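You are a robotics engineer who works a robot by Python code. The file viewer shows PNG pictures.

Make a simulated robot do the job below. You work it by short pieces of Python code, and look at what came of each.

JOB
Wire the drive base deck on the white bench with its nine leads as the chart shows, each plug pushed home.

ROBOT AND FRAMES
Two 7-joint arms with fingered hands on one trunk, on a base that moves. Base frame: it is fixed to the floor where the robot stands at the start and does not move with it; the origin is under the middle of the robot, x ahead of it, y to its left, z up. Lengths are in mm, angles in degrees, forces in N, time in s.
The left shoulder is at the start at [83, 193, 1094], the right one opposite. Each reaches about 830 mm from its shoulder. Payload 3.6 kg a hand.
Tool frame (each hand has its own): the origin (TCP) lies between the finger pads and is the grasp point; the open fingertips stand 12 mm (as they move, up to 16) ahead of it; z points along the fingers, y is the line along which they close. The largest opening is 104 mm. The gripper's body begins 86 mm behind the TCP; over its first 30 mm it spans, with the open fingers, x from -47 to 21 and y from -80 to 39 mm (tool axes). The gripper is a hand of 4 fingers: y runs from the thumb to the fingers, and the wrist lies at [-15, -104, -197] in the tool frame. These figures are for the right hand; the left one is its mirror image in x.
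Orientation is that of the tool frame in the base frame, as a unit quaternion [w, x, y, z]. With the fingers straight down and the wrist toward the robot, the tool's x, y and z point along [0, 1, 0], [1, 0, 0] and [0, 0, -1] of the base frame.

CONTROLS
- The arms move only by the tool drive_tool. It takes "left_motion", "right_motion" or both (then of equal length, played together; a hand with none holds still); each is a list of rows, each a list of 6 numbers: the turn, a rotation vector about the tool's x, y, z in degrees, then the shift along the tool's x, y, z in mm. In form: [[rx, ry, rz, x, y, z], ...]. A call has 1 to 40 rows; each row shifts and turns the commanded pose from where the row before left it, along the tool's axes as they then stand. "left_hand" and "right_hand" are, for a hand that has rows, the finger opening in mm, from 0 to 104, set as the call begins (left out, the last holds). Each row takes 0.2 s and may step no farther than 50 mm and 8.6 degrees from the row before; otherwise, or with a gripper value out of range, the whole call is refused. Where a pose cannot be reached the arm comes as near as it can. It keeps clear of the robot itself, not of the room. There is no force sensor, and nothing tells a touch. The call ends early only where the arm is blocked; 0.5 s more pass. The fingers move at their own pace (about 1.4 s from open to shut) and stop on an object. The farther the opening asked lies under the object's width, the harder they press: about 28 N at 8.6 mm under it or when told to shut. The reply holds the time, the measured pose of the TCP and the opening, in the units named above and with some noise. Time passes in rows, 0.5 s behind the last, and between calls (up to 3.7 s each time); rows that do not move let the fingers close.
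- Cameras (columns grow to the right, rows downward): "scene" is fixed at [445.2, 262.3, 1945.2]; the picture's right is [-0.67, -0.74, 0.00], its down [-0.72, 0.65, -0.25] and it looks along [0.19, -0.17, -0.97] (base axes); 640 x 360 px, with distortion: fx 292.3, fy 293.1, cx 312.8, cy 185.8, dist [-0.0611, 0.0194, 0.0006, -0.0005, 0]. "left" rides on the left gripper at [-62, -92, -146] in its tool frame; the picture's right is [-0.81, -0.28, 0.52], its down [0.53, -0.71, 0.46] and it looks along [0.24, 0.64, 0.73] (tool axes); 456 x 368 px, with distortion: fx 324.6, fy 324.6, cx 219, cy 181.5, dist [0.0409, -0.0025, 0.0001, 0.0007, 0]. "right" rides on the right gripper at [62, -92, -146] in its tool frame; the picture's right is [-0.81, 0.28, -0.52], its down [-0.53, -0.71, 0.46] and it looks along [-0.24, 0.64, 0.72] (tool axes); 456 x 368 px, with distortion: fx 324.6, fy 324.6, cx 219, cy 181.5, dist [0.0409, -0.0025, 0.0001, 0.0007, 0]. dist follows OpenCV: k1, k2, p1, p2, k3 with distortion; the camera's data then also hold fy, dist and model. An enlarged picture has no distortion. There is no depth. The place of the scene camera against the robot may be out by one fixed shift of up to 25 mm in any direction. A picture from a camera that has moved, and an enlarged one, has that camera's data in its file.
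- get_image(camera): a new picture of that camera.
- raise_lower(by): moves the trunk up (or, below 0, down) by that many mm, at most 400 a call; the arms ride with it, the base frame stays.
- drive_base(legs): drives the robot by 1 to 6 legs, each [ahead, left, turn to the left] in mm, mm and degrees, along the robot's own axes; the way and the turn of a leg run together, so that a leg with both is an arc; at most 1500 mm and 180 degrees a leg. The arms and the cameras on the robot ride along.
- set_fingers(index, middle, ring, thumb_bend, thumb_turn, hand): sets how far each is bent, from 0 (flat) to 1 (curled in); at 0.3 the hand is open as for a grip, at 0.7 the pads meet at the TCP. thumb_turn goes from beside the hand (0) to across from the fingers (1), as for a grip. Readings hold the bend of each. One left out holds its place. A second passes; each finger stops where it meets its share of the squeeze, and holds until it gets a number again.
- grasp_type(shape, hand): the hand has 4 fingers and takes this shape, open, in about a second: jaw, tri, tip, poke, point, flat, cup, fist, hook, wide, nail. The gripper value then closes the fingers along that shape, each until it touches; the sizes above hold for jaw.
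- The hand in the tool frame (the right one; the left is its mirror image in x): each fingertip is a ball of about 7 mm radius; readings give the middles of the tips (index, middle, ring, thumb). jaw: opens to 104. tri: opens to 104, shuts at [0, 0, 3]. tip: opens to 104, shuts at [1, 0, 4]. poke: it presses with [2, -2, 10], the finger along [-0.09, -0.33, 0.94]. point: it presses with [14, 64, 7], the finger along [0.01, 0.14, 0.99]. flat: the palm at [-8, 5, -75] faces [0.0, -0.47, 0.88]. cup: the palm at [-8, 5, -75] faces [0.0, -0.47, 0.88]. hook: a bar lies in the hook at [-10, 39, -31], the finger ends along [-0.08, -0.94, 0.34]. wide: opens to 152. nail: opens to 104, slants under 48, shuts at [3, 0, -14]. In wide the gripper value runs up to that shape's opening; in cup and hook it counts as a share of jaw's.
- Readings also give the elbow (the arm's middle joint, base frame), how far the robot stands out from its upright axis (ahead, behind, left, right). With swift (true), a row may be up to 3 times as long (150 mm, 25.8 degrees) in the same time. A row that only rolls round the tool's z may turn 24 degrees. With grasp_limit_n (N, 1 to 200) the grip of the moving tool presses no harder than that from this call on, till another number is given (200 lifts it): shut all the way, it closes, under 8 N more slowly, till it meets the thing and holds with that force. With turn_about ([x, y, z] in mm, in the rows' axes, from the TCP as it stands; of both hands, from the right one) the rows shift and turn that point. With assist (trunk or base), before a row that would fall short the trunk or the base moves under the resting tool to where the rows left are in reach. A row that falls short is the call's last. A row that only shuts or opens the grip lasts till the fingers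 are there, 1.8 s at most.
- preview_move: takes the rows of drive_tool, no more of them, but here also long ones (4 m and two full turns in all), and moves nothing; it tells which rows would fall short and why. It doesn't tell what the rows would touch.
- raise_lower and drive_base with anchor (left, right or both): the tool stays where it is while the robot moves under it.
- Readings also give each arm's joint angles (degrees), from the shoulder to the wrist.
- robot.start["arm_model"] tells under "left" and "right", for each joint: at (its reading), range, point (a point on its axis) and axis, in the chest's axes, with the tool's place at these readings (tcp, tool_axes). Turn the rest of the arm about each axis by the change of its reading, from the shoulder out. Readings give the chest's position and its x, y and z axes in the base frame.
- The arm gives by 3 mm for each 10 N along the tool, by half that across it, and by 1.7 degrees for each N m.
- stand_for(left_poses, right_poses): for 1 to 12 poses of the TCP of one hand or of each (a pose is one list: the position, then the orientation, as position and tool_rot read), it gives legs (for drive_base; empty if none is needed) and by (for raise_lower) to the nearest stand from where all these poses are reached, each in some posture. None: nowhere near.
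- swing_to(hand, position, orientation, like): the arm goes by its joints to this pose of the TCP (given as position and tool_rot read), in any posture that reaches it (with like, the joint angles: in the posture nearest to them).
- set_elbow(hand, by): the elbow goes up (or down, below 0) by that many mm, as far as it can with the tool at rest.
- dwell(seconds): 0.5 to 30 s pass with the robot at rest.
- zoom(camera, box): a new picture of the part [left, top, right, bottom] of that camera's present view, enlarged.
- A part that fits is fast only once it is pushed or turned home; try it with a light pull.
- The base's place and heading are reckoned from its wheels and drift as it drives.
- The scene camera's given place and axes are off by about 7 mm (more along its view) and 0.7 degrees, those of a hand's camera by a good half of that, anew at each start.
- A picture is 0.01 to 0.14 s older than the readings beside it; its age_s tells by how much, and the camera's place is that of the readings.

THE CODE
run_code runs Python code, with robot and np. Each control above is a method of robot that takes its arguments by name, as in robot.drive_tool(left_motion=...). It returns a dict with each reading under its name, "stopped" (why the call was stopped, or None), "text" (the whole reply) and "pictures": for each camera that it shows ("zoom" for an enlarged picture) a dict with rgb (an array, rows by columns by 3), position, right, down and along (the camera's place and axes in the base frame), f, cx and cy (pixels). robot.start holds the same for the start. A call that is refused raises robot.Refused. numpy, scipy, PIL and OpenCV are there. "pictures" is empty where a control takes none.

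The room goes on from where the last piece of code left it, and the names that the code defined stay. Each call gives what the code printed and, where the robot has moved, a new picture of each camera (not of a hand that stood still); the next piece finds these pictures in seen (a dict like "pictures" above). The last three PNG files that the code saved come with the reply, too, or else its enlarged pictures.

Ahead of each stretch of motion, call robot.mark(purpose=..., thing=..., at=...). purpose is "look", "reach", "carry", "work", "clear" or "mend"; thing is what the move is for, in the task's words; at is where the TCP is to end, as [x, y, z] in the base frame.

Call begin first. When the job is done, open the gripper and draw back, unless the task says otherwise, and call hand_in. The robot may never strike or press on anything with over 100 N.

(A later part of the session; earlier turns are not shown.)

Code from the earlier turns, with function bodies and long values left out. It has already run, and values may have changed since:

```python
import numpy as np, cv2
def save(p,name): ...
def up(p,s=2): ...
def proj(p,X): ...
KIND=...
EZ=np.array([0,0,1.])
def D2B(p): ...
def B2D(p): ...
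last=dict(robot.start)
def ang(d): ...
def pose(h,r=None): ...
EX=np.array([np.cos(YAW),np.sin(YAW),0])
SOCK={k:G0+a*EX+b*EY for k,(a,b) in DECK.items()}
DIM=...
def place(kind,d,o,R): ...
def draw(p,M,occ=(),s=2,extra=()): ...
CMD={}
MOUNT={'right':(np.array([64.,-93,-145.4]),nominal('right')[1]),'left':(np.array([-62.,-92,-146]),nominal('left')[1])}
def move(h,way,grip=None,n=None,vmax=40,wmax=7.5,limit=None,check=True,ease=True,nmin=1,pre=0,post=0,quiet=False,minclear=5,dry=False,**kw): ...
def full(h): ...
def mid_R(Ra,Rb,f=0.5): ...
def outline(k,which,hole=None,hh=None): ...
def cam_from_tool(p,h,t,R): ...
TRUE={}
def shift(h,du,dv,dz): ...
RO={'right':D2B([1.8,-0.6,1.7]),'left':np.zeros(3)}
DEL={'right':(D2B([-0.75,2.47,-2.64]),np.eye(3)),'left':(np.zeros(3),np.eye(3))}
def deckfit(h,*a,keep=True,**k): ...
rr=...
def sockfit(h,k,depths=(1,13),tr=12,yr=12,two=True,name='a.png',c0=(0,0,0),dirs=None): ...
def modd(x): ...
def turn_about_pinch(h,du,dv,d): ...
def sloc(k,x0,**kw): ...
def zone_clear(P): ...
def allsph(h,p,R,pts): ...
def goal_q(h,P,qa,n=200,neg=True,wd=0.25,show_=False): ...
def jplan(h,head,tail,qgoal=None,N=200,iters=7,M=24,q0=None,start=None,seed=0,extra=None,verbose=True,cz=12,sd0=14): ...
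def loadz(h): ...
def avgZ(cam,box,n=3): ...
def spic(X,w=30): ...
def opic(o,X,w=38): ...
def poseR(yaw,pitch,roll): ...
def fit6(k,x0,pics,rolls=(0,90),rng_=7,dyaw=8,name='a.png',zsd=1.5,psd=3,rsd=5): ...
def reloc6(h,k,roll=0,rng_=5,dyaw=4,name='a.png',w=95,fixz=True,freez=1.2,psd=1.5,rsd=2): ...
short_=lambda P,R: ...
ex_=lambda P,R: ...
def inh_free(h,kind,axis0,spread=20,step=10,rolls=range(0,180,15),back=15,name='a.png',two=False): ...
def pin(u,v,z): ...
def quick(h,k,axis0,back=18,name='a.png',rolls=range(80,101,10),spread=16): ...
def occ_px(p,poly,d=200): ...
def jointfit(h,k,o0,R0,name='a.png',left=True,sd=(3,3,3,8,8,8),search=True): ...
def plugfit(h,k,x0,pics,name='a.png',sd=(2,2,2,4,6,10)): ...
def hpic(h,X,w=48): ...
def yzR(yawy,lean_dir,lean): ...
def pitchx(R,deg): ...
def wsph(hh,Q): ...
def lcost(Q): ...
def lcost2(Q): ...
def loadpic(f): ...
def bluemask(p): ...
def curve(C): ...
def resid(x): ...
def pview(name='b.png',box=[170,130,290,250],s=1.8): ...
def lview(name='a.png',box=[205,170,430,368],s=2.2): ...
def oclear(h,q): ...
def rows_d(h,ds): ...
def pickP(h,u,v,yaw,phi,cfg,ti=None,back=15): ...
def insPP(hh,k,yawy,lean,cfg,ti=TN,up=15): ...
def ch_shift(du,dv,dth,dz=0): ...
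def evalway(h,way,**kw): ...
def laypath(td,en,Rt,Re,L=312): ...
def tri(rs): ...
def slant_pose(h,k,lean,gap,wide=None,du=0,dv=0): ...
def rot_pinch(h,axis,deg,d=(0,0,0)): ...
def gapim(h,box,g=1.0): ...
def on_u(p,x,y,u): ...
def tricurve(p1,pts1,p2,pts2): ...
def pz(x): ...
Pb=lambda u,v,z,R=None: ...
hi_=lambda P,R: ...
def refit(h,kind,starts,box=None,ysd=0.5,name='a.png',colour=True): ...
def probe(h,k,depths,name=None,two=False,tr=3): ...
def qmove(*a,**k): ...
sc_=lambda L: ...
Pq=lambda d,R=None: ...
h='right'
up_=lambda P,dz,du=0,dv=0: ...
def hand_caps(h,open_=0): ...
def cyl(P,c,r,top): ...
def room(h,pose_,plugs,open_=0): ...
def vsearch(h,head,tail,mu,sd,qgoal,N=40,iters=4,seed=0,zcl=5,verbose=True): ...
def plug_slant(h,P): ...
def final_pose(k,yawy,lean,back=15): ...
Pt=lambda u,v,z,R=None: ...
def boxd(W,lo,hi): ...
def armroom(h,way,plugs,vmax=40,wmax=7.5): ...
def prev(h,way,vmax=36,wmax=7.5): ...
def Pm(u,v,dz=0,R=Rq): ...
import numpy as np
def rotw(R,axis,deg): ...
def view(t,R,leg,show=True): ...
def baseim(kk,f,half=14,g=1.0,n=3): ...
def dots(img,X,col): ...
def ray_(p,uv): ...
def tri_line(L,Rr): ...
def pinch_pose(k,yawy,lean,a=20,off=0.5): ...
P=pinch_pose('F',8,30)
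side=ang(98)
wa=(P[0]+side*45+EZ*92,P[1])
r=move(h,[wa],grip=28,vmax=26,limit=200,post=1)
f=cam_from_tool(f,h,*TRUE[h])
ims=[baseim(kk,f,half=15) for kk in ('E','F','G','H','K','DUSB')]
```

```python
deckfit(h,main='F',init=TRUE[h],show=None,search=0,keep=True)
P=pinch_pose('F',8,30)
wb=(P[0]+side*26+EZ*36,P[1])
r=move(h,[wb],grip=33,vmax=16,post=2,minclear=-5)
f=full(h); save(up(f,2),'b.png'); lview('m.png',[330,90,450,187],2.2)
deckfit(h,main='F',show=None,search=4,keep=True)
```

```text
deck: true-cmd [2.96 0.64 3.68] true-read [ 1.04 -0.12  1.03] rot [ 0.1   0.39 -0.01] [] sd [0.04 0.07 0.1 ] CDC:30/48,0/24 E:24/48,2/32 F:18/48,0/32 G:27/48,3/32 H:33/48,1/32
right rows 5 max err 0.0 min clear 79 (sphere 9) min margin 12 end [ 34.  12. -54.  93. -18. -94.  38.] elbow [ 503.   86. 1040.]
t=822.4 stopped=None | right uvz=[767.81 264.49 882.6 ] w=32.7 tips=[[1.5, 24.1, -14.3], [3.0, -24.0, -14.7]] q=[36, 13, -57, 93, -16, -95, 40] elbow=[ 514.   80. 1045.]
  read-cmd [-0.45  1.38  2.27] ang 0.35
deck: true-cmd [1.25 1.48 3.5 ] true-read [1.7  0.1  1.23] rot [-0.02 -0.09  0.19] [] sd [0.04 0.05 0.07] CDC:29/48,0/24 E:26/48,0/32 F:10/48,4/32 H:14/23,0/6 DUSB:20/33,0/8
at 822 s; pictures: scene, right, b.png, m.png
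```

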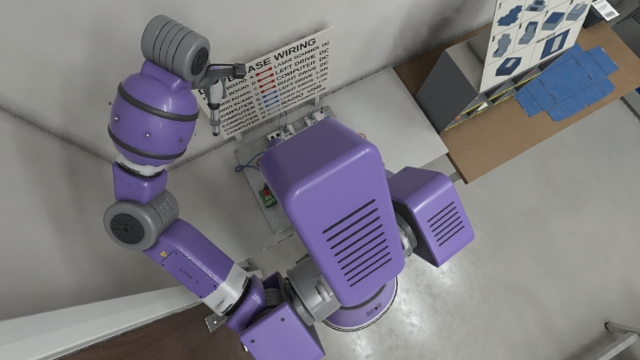

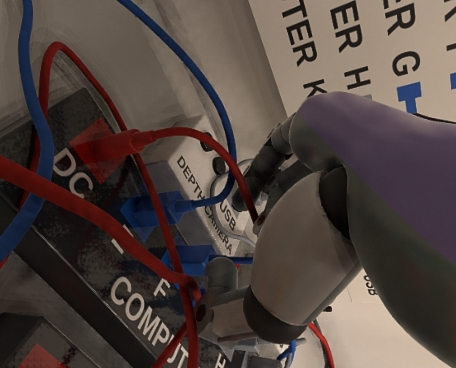

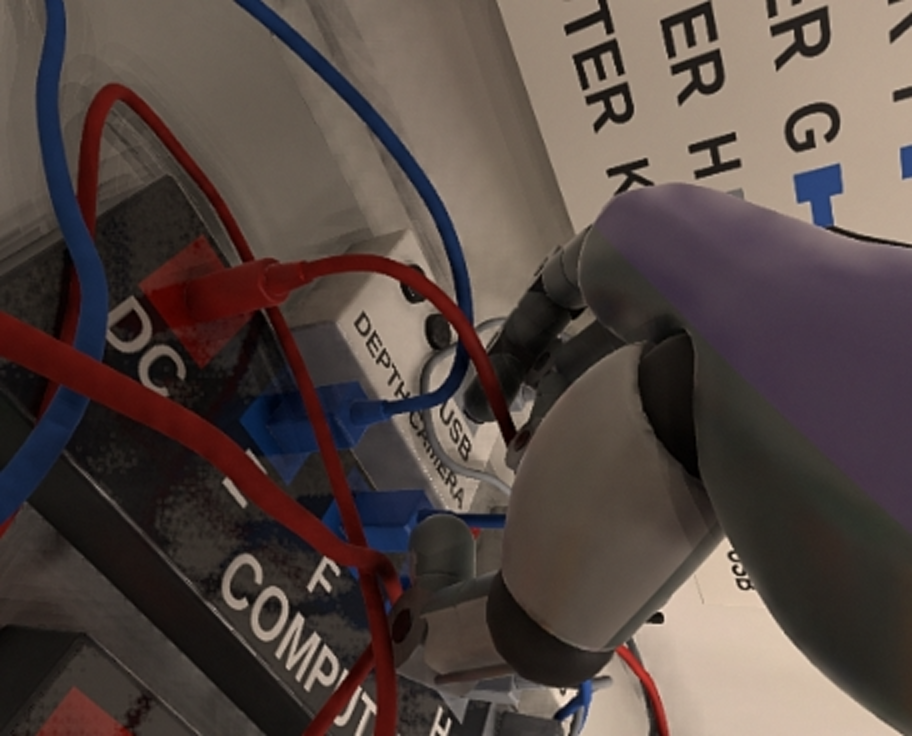

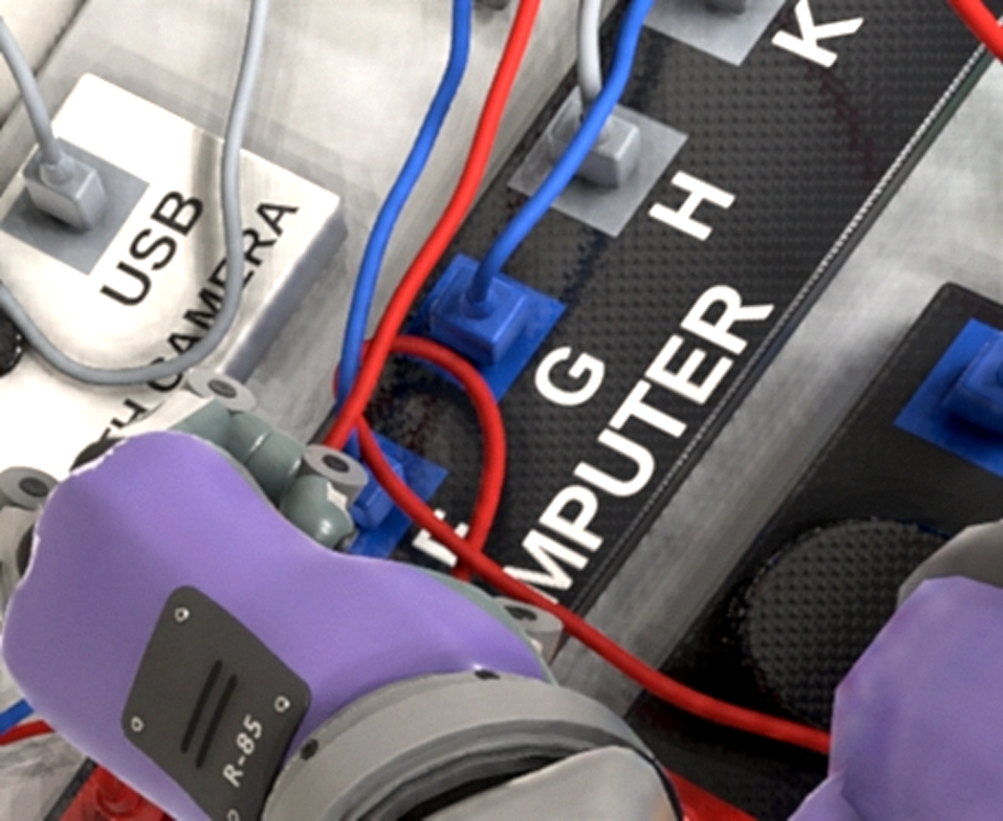

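```python
P=pinch_pose('F',8,30)
wc=(P[0]+side*19+EZ*11,P[1])
r=move(h,[wc,P],vmax=12,post=1,minclear=-5)
f=full(h); save(up(f,2),'b.png'); lview('m.png',[330,90,450,187],2.2)
deckfit(h,main='F',show=None,search=3,keep=True)
x=sockfit(h,'F',depths=(10,14),tr=3,yr=0,two=False,name='a.png')
```

```text
right rows 6 max err 0.0 min clear 43 (sphere 9) min margin 21 end [ 33.  15. -56.  89. -17. -88.  41.] elbow [ 499.   66. 1040.]
t=824.0 stopped=None | right uvz=[774.   240.68 849.  ] w=32.9 tips=[[1.5, 24.1, -14.3], [3.0, -24.0, -14.7]] q=[34, 16, -58, 90, -16, -88, 43] elbow=[ 505.   65. 1043.]
  read-cmd [0.42 4.16 4.5 ] ang 0.51
deck: true-cmd [1.53 3.41 4.87] true-read [ 1.11 -0.75  0.38] rot [-0.16  0.03  0.11] [] sd [0.03 0.03 0.03] CDC:29/48,0/24 E:23/48,3/32 F:21/48,11/32
in F: off -0.6 0.1 depth 11.70 (of 12.9) tilt -0.9 6.6 yaw -0.1 inl 0.87 tips in plug axes [-20.33  24.92  -7.83 -19.79 -22.89  -2.38]
at 824 s; pictures: scene, right, b.png, m.png, a.png
```

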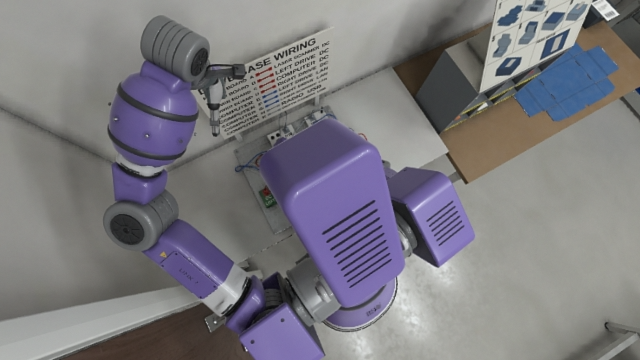

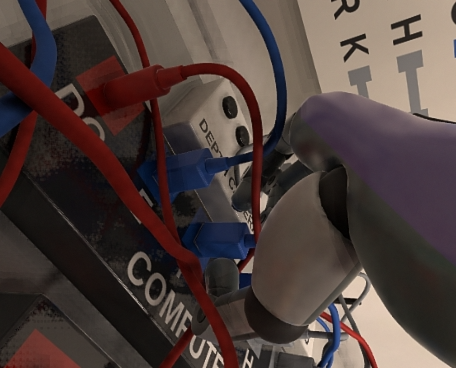

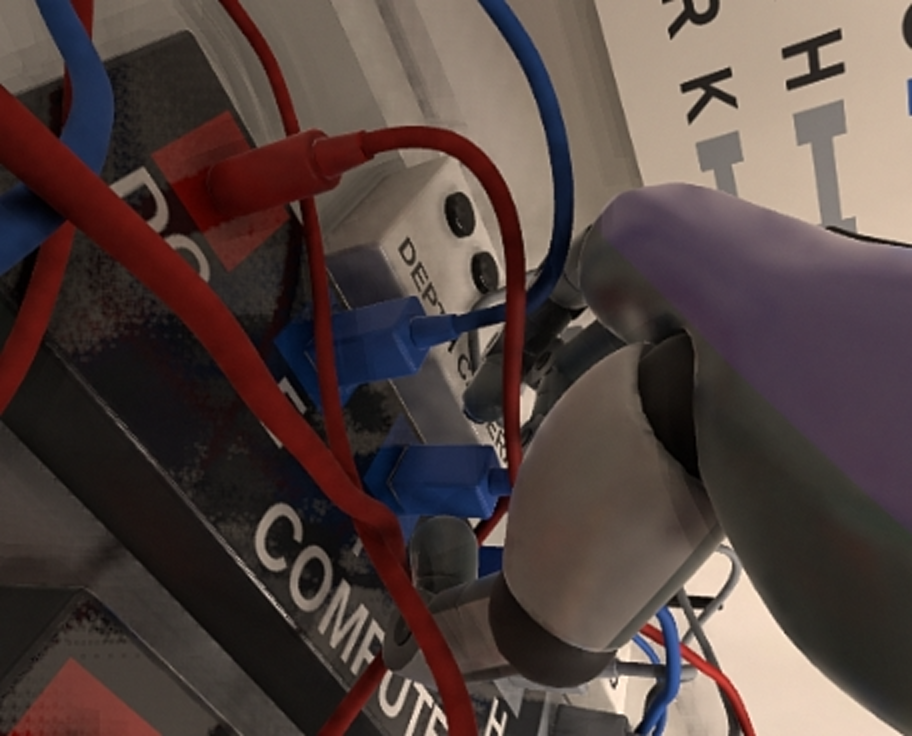

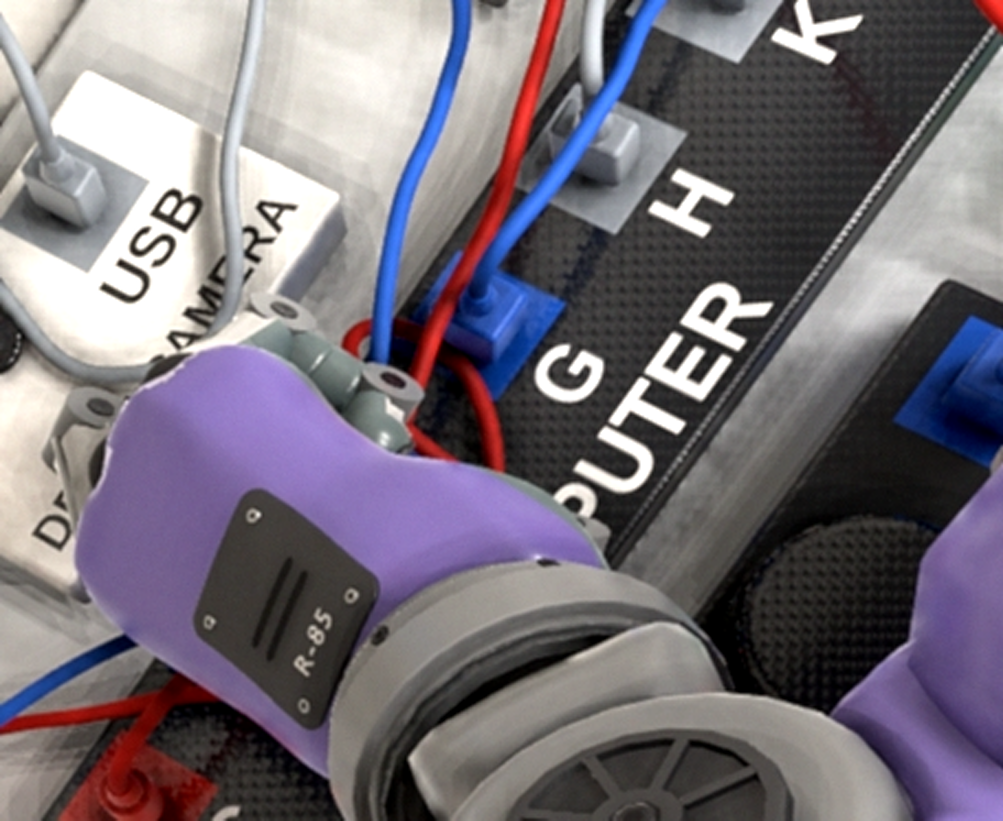

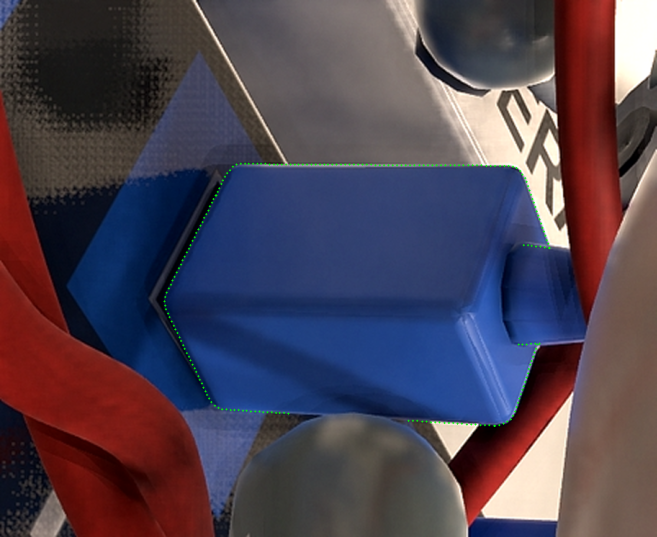

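```python
DEL[h]=(D2B([1.25,1.48,3.5]),DEL[h][1])
GC=np.array([2.6,-0.9,-14.1])
P2=pinch_pose('F',3,36,a=36.5,off=0.5)
print(B2D(P2[0]),B2D(CMD[h][0]),B2D(P2[0]+P2[1]@MOUNT[h][0]))
robot.mark(purpose='mend',thing='blue plug in COMPUTER F, 1 mm proud',at=[float(x) for x in P2[0]])
mid=(CMD[h][0]*.4+P2[0]*.6+side*3,mid_R(CMD[h][1],P2[1],.6))
r=move(h,[mid,P2],vmax=8,grip=14,limit=6,post=3,minclear=-5)
f=full(h); save(up(f,2),'b.png')
deckfit(h,main='F',show=None,search=3,keep=True)
x=sockfit(h,'F',depths=(10,14),tr=6,yr=0,two=False,name='a.png')
```

```text
[773.22 235.07 862.19] [773.58 236.52 844.5 ] [673.16 367.26 942.2 ]
right rows 4 max err 0.0 min clear 46 (sphere 9) min margin 19 end [ 35.  12. -57.  86. -20. -96.  41.] elbow [ 510.   88. 1043.]
t=825.5 stopped=None | right uvz=[774.13 234.94 864.1 ] w=13.5 tips=[[3.2, 14.1, -13.2], [3.6, -15.1, -15.3]] q=[36, 12, -59, 86, -19, -96, 42] elbow=[ 512.   84. 1046.]
  read-cmd [ 0.91 -0.13  1.91] ang 0.24
deck: true-cmd [1.66 0.99 2.81] true-read [0.76 1.13 0.9 ] rot [ 0.03  0.12 -0.01] [] sd [0.04 0.04 0.05] CDC:31/48,0/24 E:8/48,1/32 F:21/48,0/32 K:25/40,9/32 DUSB:32/48,8/32
in F: off 0.0 -0.4 depth 12.26 (of 12.9) tilt -1.7 4.6 yaw 1.9 inl 0.45 tips in plug axes [-34.29  14.41  -3.41 -34.92 -14.85  -4.49]
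at 826 s; pictures: scene, right, b.png, a.png
```

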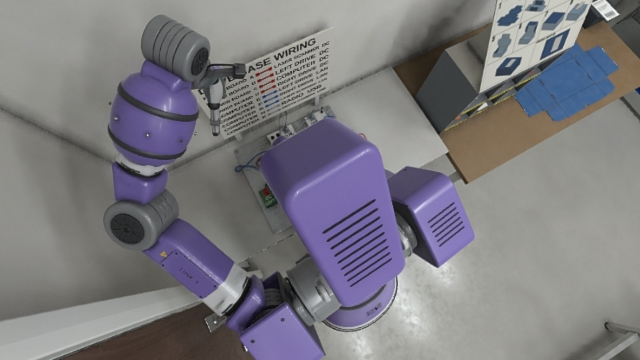

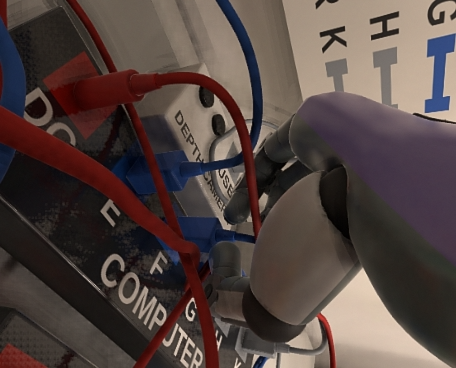

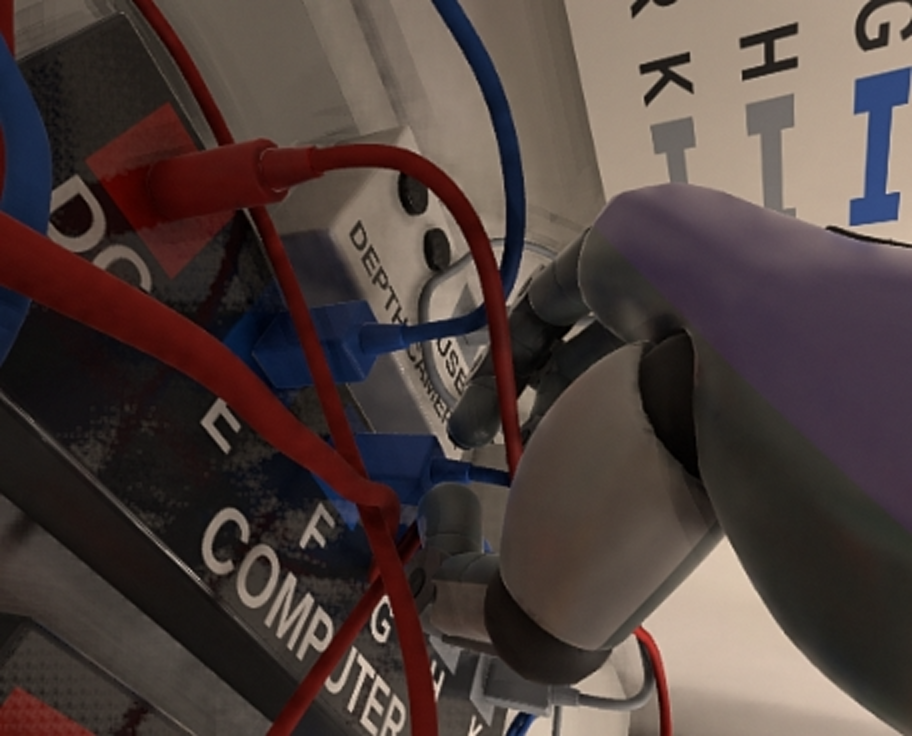

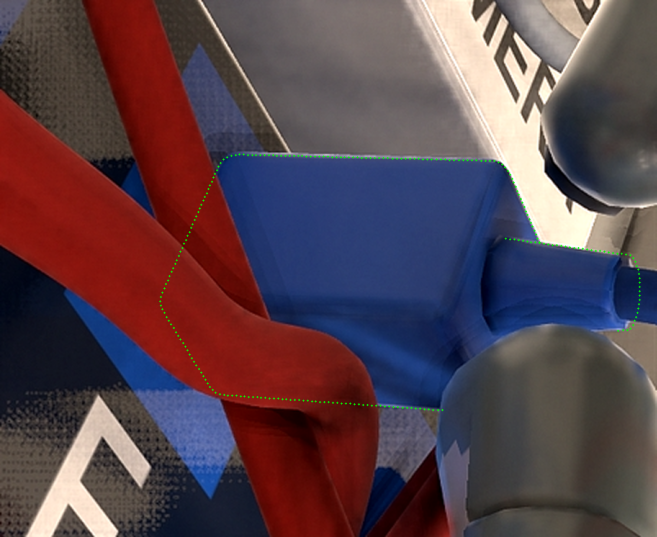

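```python
w=shift(h,0,-0.3,-7.0)
robot.mark(purpose='work',thing='blue plug pushed home in COMPUTER F',at=[float(x) for x in w[0]])
r=move(h,[w],vmax=3,grip=5,limit=12,pre=3,post=2,minclear=-5)
f=full(h); save(up(f,2),'b.png')
deckfit(h,main='F',init=(pose(h)[0]+RO[h],pose(h)[1]),show=None,search=3,keep=False)
x=sockfit(h,'F',depths=(11,14),tr=3,yr=0,two=False,name='a.png')
```

```text
right rows 4 max err 0.0 min clear 51 (sphere 9) min margin 19 end [ 35.  11. -57.  85. -21. -95.  42.] elbow [ 507.   90. 1042.]
t=828.5 stopped=None | right uvz=[774.22 236.2  860.7 ] w=7.2 tips=[[4.1, 8.8, -15.7], [1.8, -10.0, -16.8]] q=[36, 12, -58, 85, -20, -96, 43] elbow=[ 513.   89. 1047.]
  read-cmd [1.   1.43 5.51] ang 0.41
deck: true-cmd [3.25 1.51 6.79] true-read [2.25 0.08 1.28] rot [ 0.04  0.13 -0.01] [] sd [0.04 0.04 0.05] CDC:29/48,0/24 E:9/48,1/32 F:18/48,1/32 G:5/30,0/12 H:18/25,1/16 K:24/32,11/24 DUSB:31/48,8/32
in F: off 0.3 -0.0 depth 11.69 (of 12.9) tilt -3.7 3.0 yaw -0.9 inl 0.35 tips in plug axes [-32.5    9.02  -4.76 -33.57  -9.77  -2.38]
at 829 s; pictures: scene, right, b.png, a.png
```

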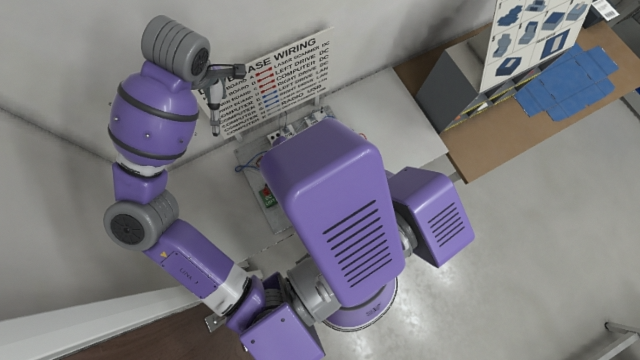

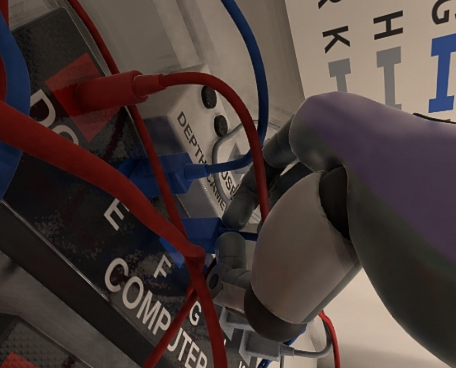

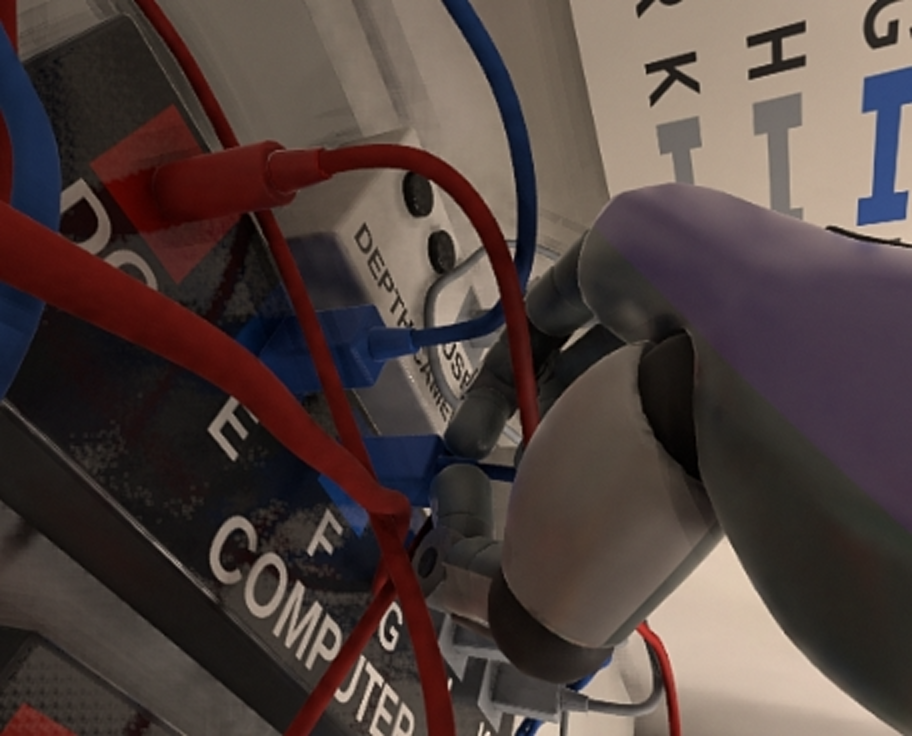

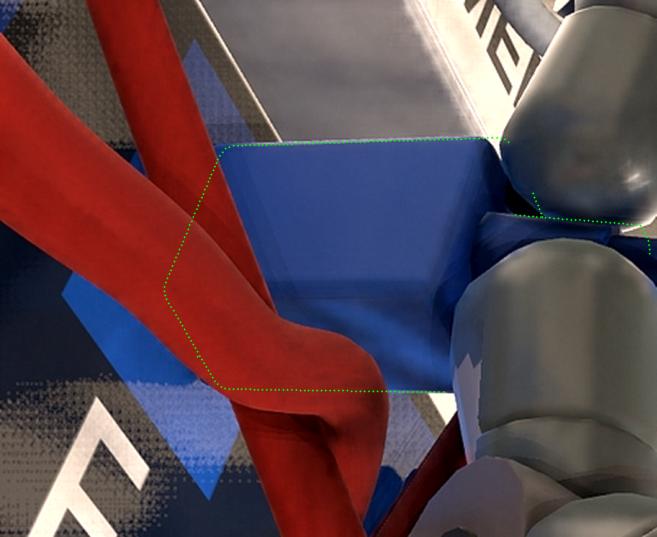

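```python
w=shift(h,-2.0,0.0,-2.8)
r=move(h,[w],vmax=3,post=2,minclear=-5)
deckfit(h,main='F',init=(pose(h)[0]+RO[h],pose(h)[1]),show=None,search=3,keep=False)
def nominal(h,k,name='a.png',gap=0):
    t,R=TRUE[h]; C=SOCK[k]; ref=cam_from_tool(full(h),h,t,R); u,v=proj(ref,C+EZ*12); u=np.clip(u,47,409); v=np.clip(v,38,330)
    p=cam_from_tool(avgZ(h,[u-47,v-38,u+47,v+38],2),h,t,R); Rr=np.array([-EZ,EX,np.cross(-EZ,EX)]).T
    im=draw(p,[place(KIND[k],DIM[KIND[k]],C+EZ*gap,Rr)],extra=[(outline(k,'sq')[0],(255,255,0))]); 
    if name: save(im,name)
    return im
nominal(h,'F')
tt,RR=TRUE[h]; print(B2D(np.array(last[h+'_fingertips'])[0]@RR.T+tt-SOCK['F']),B2D(np.array(last[h+'_fingertips'])[3]@RR.T+tt-SOCK['F']))
```

```text
right rows 2 max err 0.0 min clear 48 (sphere 9) min margin 20 end [ 35.  12. -58.  85. -21. -95.  43.] elbow [ 507.   89. 1043.]
t=829.9 stopped=None | right uvz=[775.55 237.05 860.7 ] w=7.1 tips=[[4.1, 8.8, -15.7], [1.8, -10.0, -16.8]] q=[36, 12, -58, 85, -20, -95, 43] elbow=[ 514.   87. 1048.]
  read-cmd [4.33 2.28 8.31] ang 0.79
deck: true-cmd [5.33 2.27 9.29] true-read [ 1.   -0.01  0.98] rot [-0.05  0.25 -0.09] [] sd [0.05 0.04 0.06] CDC:29/48,0/24 E:11/48,0/32 F:16/48,1/32 G:4/29,1/10 H:15/26,1/16 K:24/31,8/20 DUSB:30/48,8/32
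[11.57  3.57 33.04] [-7.16  1.4  35.13]
at 830 s; pictures: scene, a.png
```

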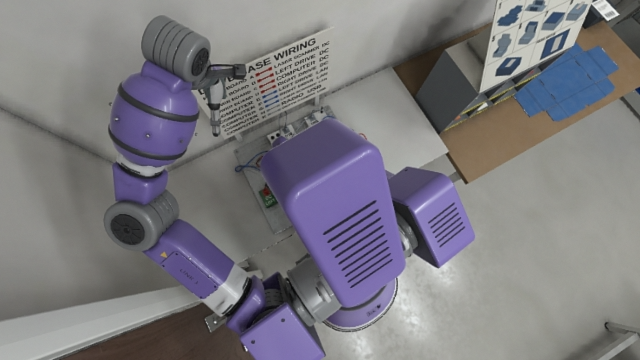

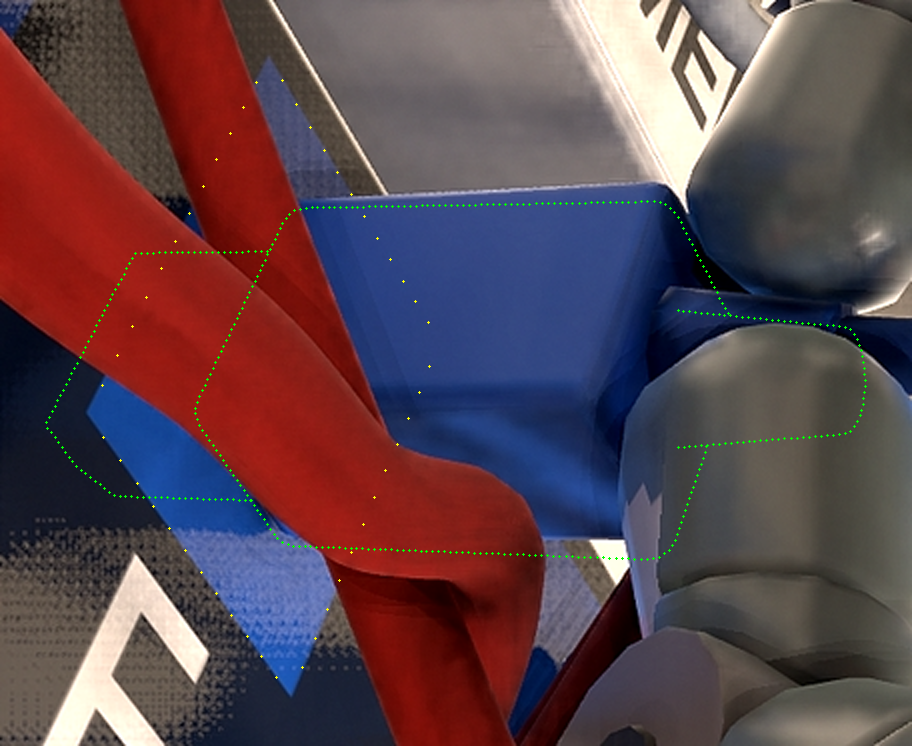

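```python
w=shift(h,2.8,0.8,8.3)
robot.mark(purpose='work',thing='light pull on the blue plug in COMPUTER F',at=[float(x) for x in w[0]])
r=move(h,[w],vmax=4,post=2,minclear=-5)
deckfit(h,main='F',init=(pose(h)[0]+RO[h],pose(h)[1]),show=None,search=3,keep=False)
nominal(h,'F')
tt,RR=TRUE[h]; print(B2D(np.array(last[h+'_fingertips'])[0]@RR.T+tt-SOCK['F']),B2D(np.array(last[h+'_fingertips'])[3]@RR.T+tt-SOCK['F']))
```

```text
right rows 4 max err 0.0 min clear 49 (sphere 9) min margin 20 end [ 35.  11. -57.  85. -21. -95.  41.] elbow [ 508.   91. 1043.]
t=832.1 stopped=None | right uvz=[774.87 236.47 864.5 ] w=2.8 tips=[[3.8, 7.4, -12.7], [2.6, -10.1, -15.2]] q=[36, 12, -58, 86, -19, -96, 42] elbow=[ 516.   85. 1043.]
  read-cmd [0.85 0.9  3.81] ang 0.24
deck: true-cmd [2.33 1.   3.99] true-read [1.48 0.1  0.19] rot [-0.08  0.19  0.  ] [] sd [0.05 0.04 0.06] CDC:29/48,0/24 E:18/48,2/32 F:21/48,0/32 G:6/30,4/14 H:19/25,1/15 K:25/40,7/32 DUSB:34/48,8/32
[10.13  1.1  33.66] [-7.37  0.66 36.4 ]
at 832 s; pictures: scene, right, a.png
```

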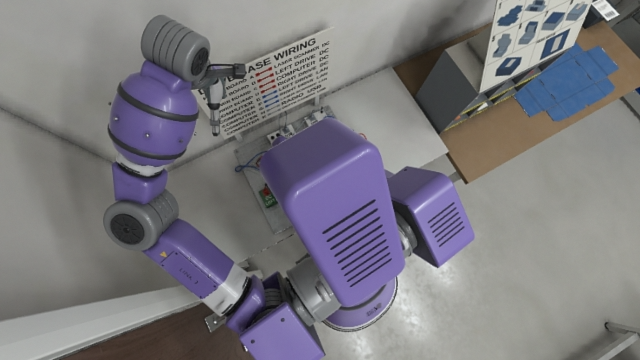

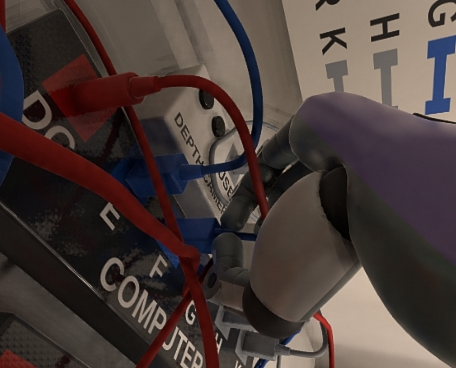

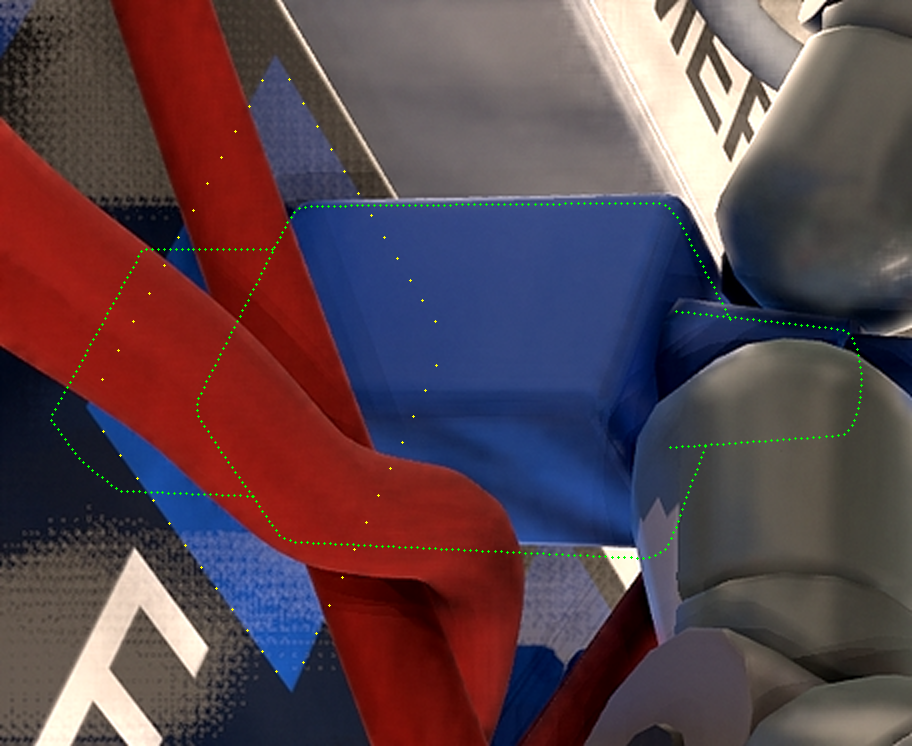

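```python
w=shift(h,-1.0,-0.3,-3.0)
r=move(h,[w],vmax=4,post=1,minclear=-5)
r=move(h,[w],vmax=4,grip=0,limit=200,post=2,minclear=-5)
deckfit(h,main='F',init=(pose(h)[0]+RO[h],pose(h)[1]),show=None,search=3,keep=False)
nominal(h,'F')
tt,RR=TRUE[h]; print(B2D(np.array(last[h+'_fingertips'])[0]@RR.T+tt-SOCK['F']),B2D(np.array(last[h+'_fingertips'])[3]@RR.T+tt-SOCK['F']))
```

```text
right rows 1 max err 0.0 min clear 53 (sphere 9) min margin 20 end [ 36.  11. -58.  85. -20. -95.  42.] elbow [ 510.   88. 1045.]
t=832.7 stopped=None | right uvz=[773.71 235.35 863.2 ] w=3.7 tips=[[3.8, 7.7, -14.0], [2.6, -10.1, -15.2]] q=[36, 12, -58, 86, -20, -96, 43] elbow=[ 514.   86. 1046.]
  read-cmd [0.69 0.08 5.51] ang 0.41
right rows 1 max err 0.0 min clear 53 (sphere 9) min margin 20 end [ 36.  11. -58.  85. -20. -95.  42.] elbow [ 510.   89. 1045.]
t=834.0 stopped=None | right uvz=[773.59 235.83 862.7 ] w=3.0 tips=[[3.8, 7.7, -14.0], [2.0, -8.8, -15.2]] q=[36, 12, -58, 86, -20, -96, 43] elbow=[ 513.   87. 1046.]
  read-cmd [0.57 0.56 5.01] ang 0.51
deck: true-cmd [2.39 1.25 5.66] true-read [1.82 0.69 0.65] rot [-0.09  0.25  0.01] [] sd [0.05 0.04 0.06] CDC:29/48,0/24 E:13/48,1/32 F:19/48,1/32 G:4/30,0/12 H:19/26,1/16 K:24/34,9/32 DUSB:34/48,7/32
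[ 9.43  1.8  33.43] [-7.02  0.19 35.4 ]
at 834 s; pictures: scene, a.png
```

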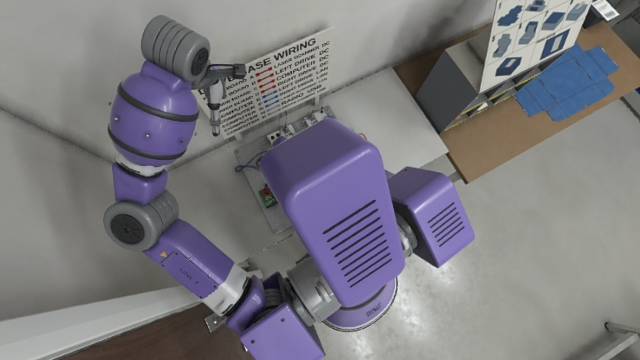

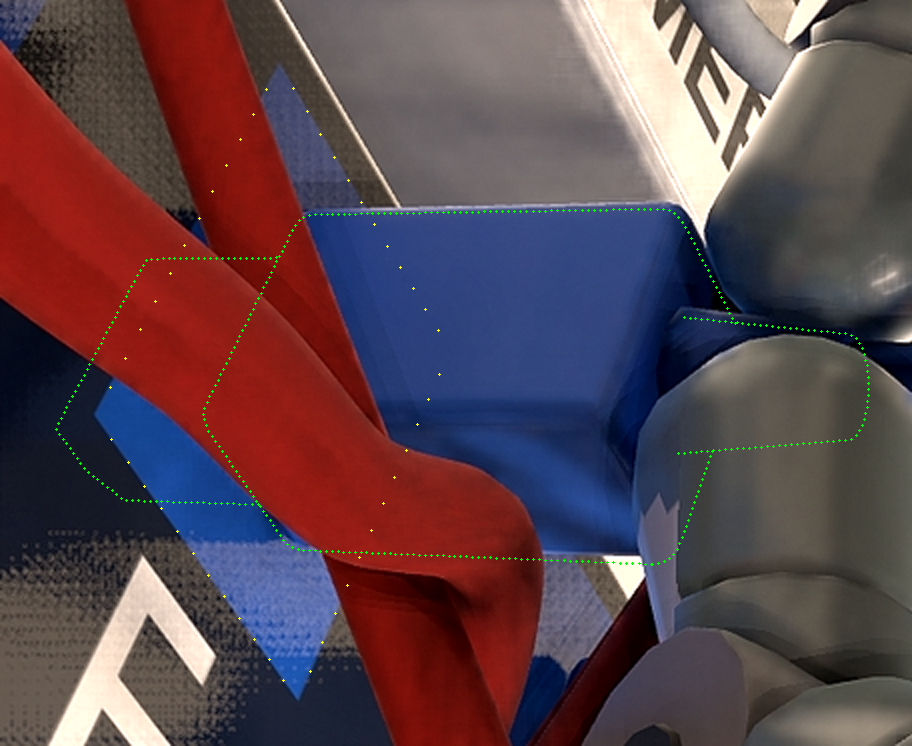

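```python
w=shift(h,1.0,0.2,5.5)
r=move(h,[w],vmax=3,post=2,minclear=-5)
deckfit(h,main='F',init=(pose(h)[0]+RO[h],pose(h)[1]),show=None,search=3,keep=False)
nominal(h,'F')
tt,RR=TRUE[h]; print(B2D(np.array(last[h+'_fingertips'])[0]@RR.T+tt-SOCK['F']),B2D(np.array(last[h+'_fingertips'])[3]@RR.T+tt-SOCK['F']))
```

```text
right rows 2 max err 0.0 min clear 56 (sphere 9) min margin 19 end [ 36.  11. -57.  85. -20. -96.  41.] elbow [ 510.   89. 1045.]
t=835.2 stopped=None | right uvz=[775.87 235.38 863.6 ] w=1.0 tips=[[3.9, 8.0, -13.1], [2.5, -9.2, -14.7]] q=[36, 12, -58, 86, -20, -96, 42] elbow=[ 514.   90. 1045.]
  read-cmd [ 1.85 -0.09  0.41] ang 0.14
deck: true-cmd [ 2.   -0.03  1.39] true-read [0.14 0.06 0.99] rot [0.01 0.17 0.12] [] sd [0.04 0.04 0.06] CDC:29/48,0/24 E:15/48,2/32 F:17/48,1/32 G:4/30,1/16 H:19/25,1/16 K:25/40,6/32 DUSB:35/48,6/32
[10.38  0.32 33.82] [-6.78 -0.79 35.96]
at 835 s; pictures: scene, a.png
```

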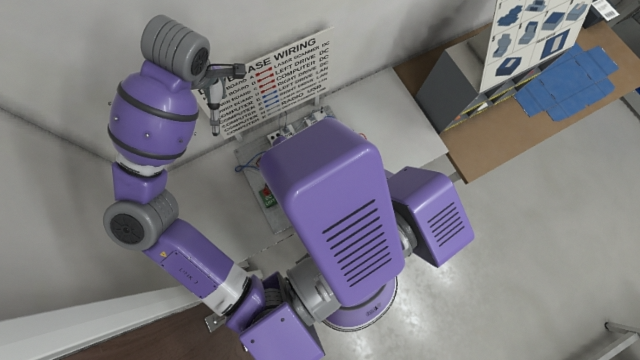

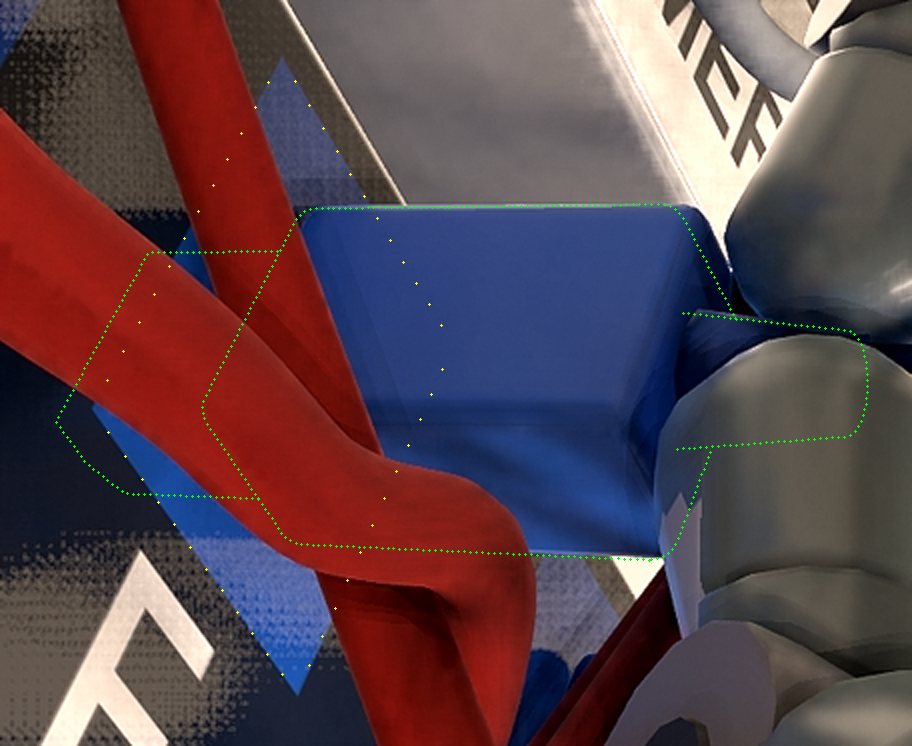

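```python
w=shift(h,-2.3,0.2,-7.5)
robot.mark(purpose='work',thing='blue plug pushed home in COMPUTER F',at=[float(x) for x in w[0]])
r=move(h,[w],vmax=4,post=1,minclear=-5)
deckfit(h,main='F',init=(pose(h)[0]+RO[h],pose(h)[1]),show=None,search=3,keep=False)
i1=nominal(h,'F',None)
tt,RR=TRUE[h]; print(B2D(np.array(last[h+'_fingertips'])[0]@RR.T+tt-SOCK['F']),B2D(np.array(last[h+'_fingertips'])[3]@RR.T+tt-SOCK['F']))
save(i1,'a.png')
```

```text
right rows 2 max err 0.0 min clear 51 (sphere 9) min margin 19 end [ 35.  11. -58.  85. -21. -95.  42.] elbow [ 508.   90. 1044.]
t=836.3 stopped=None | right uvz=[774.38 236.76 862.5 ] w=1.5 tips=[[3.9, 8.0, -13.1], [2.0, -9.2, -14.9]] q=[36, 12, -58, 86, -20, -96, 43] elbow=[ 514.   87. 1046.]
  read-cmd [2.66 1.09 6.81] ang 0.80
deck: true-cmd [3.66 1.22 7.87] true-read [1.   0.13 1.06] rot [-0.07  0.19  0.19] [] sd [0.04 0.04 0.05] CDC:29/48,0/24 E:8/48,0/32 F:21/48,1/32 G:4/28,0/12 H:18/26,1/16 K:24/34,9/32 DUSB:34/48,8/32
[ 9.7   1.72 32.9 ] [-7.48  0.36 35.32]
at 836 s; pictures: scene, a.png
```

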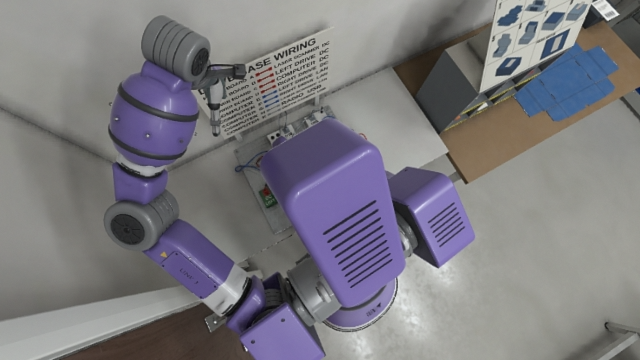

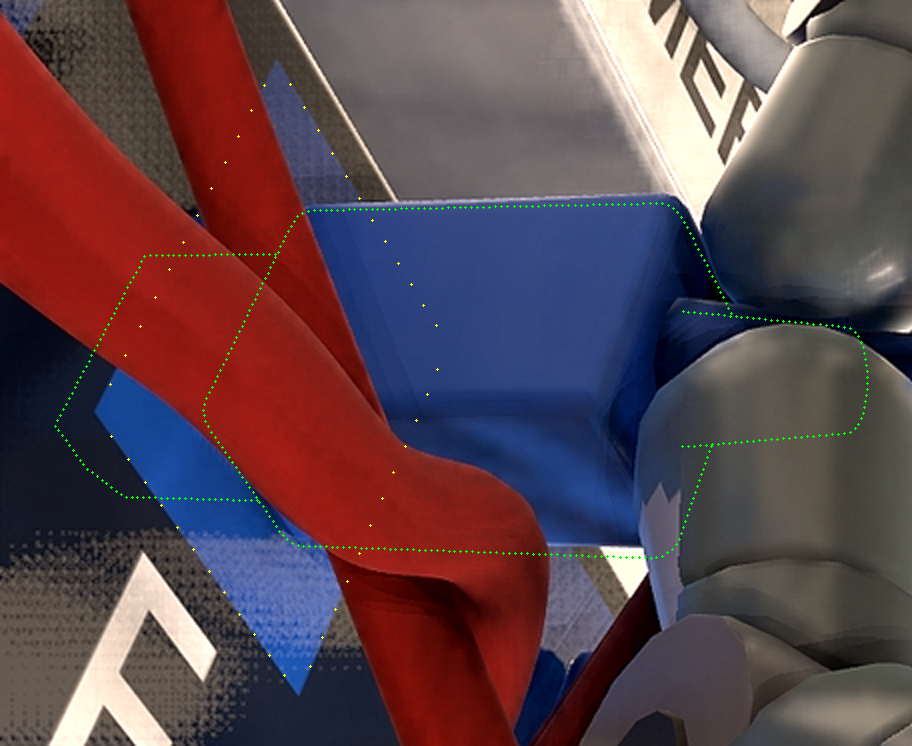

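```python
w=shift(h,1.3,1.0,5.0)
robot.mark(purpose='clear',thing='blue plug in COMPUTER F',at=[float(x) for x in w[0]])
r=move(h,[w],vmax=5,grip=17,limit=10,post=3,minclear=-5)
deckfit(h,main='F',init=(pose(h)[0]+RO[h],pose(h)[1]),show=None,search=3,keep=True)
f=cam_from_tool(full(h),h,*TRUE[h])
ims=[cv2.resize(nominal(h,kk,None),None,fx=.66,fy=.66,interpolation=cv2.INTER_AREA) for kk in ('F','E','CDC','K')]
save(np.concatenate([np.concatenate(ims[:2],1),np.concatenate(ims[2:],1)],0),'a.png')
save(np.concatenate([baseim(kk,f,half=15) for kk in ('CDC','K','H')],1),'b.png')
```

```text
right rows 2 max err 0.0 min clear 54 (sphere 9) min margin 19 end [ 35.  11. -57.  85. -21. -96.  42.] elbow [ 509.   90. 1043.]
t=837.8 stopped=None | right uvz=[772.66 237.45 862.4 ] w=17.9 tips=[[2.4, 16.6, -12.5], [2.6, -15.6, -15.1]] q=[36, 12, -58, 86, -20, -96, 42] elbow=[ 514.   87. 1046.]
  read-cmd [-0.36  0.78  1.71] ang 0.24
deck: true-cmd [0.95 0.72 2.69] true-read [ 1.31 -0.06  0.98] rot [-0.05  0.21  0.  ] [] sd [0.05 0.05 0.07] CDC:29/48,0/24 E:15/48,0/32 F:15/48,4/32 K:23/32,4/28 DUSB:29/48,6/32
at 838 s; pictures: scene, right, a.png, b.png
```

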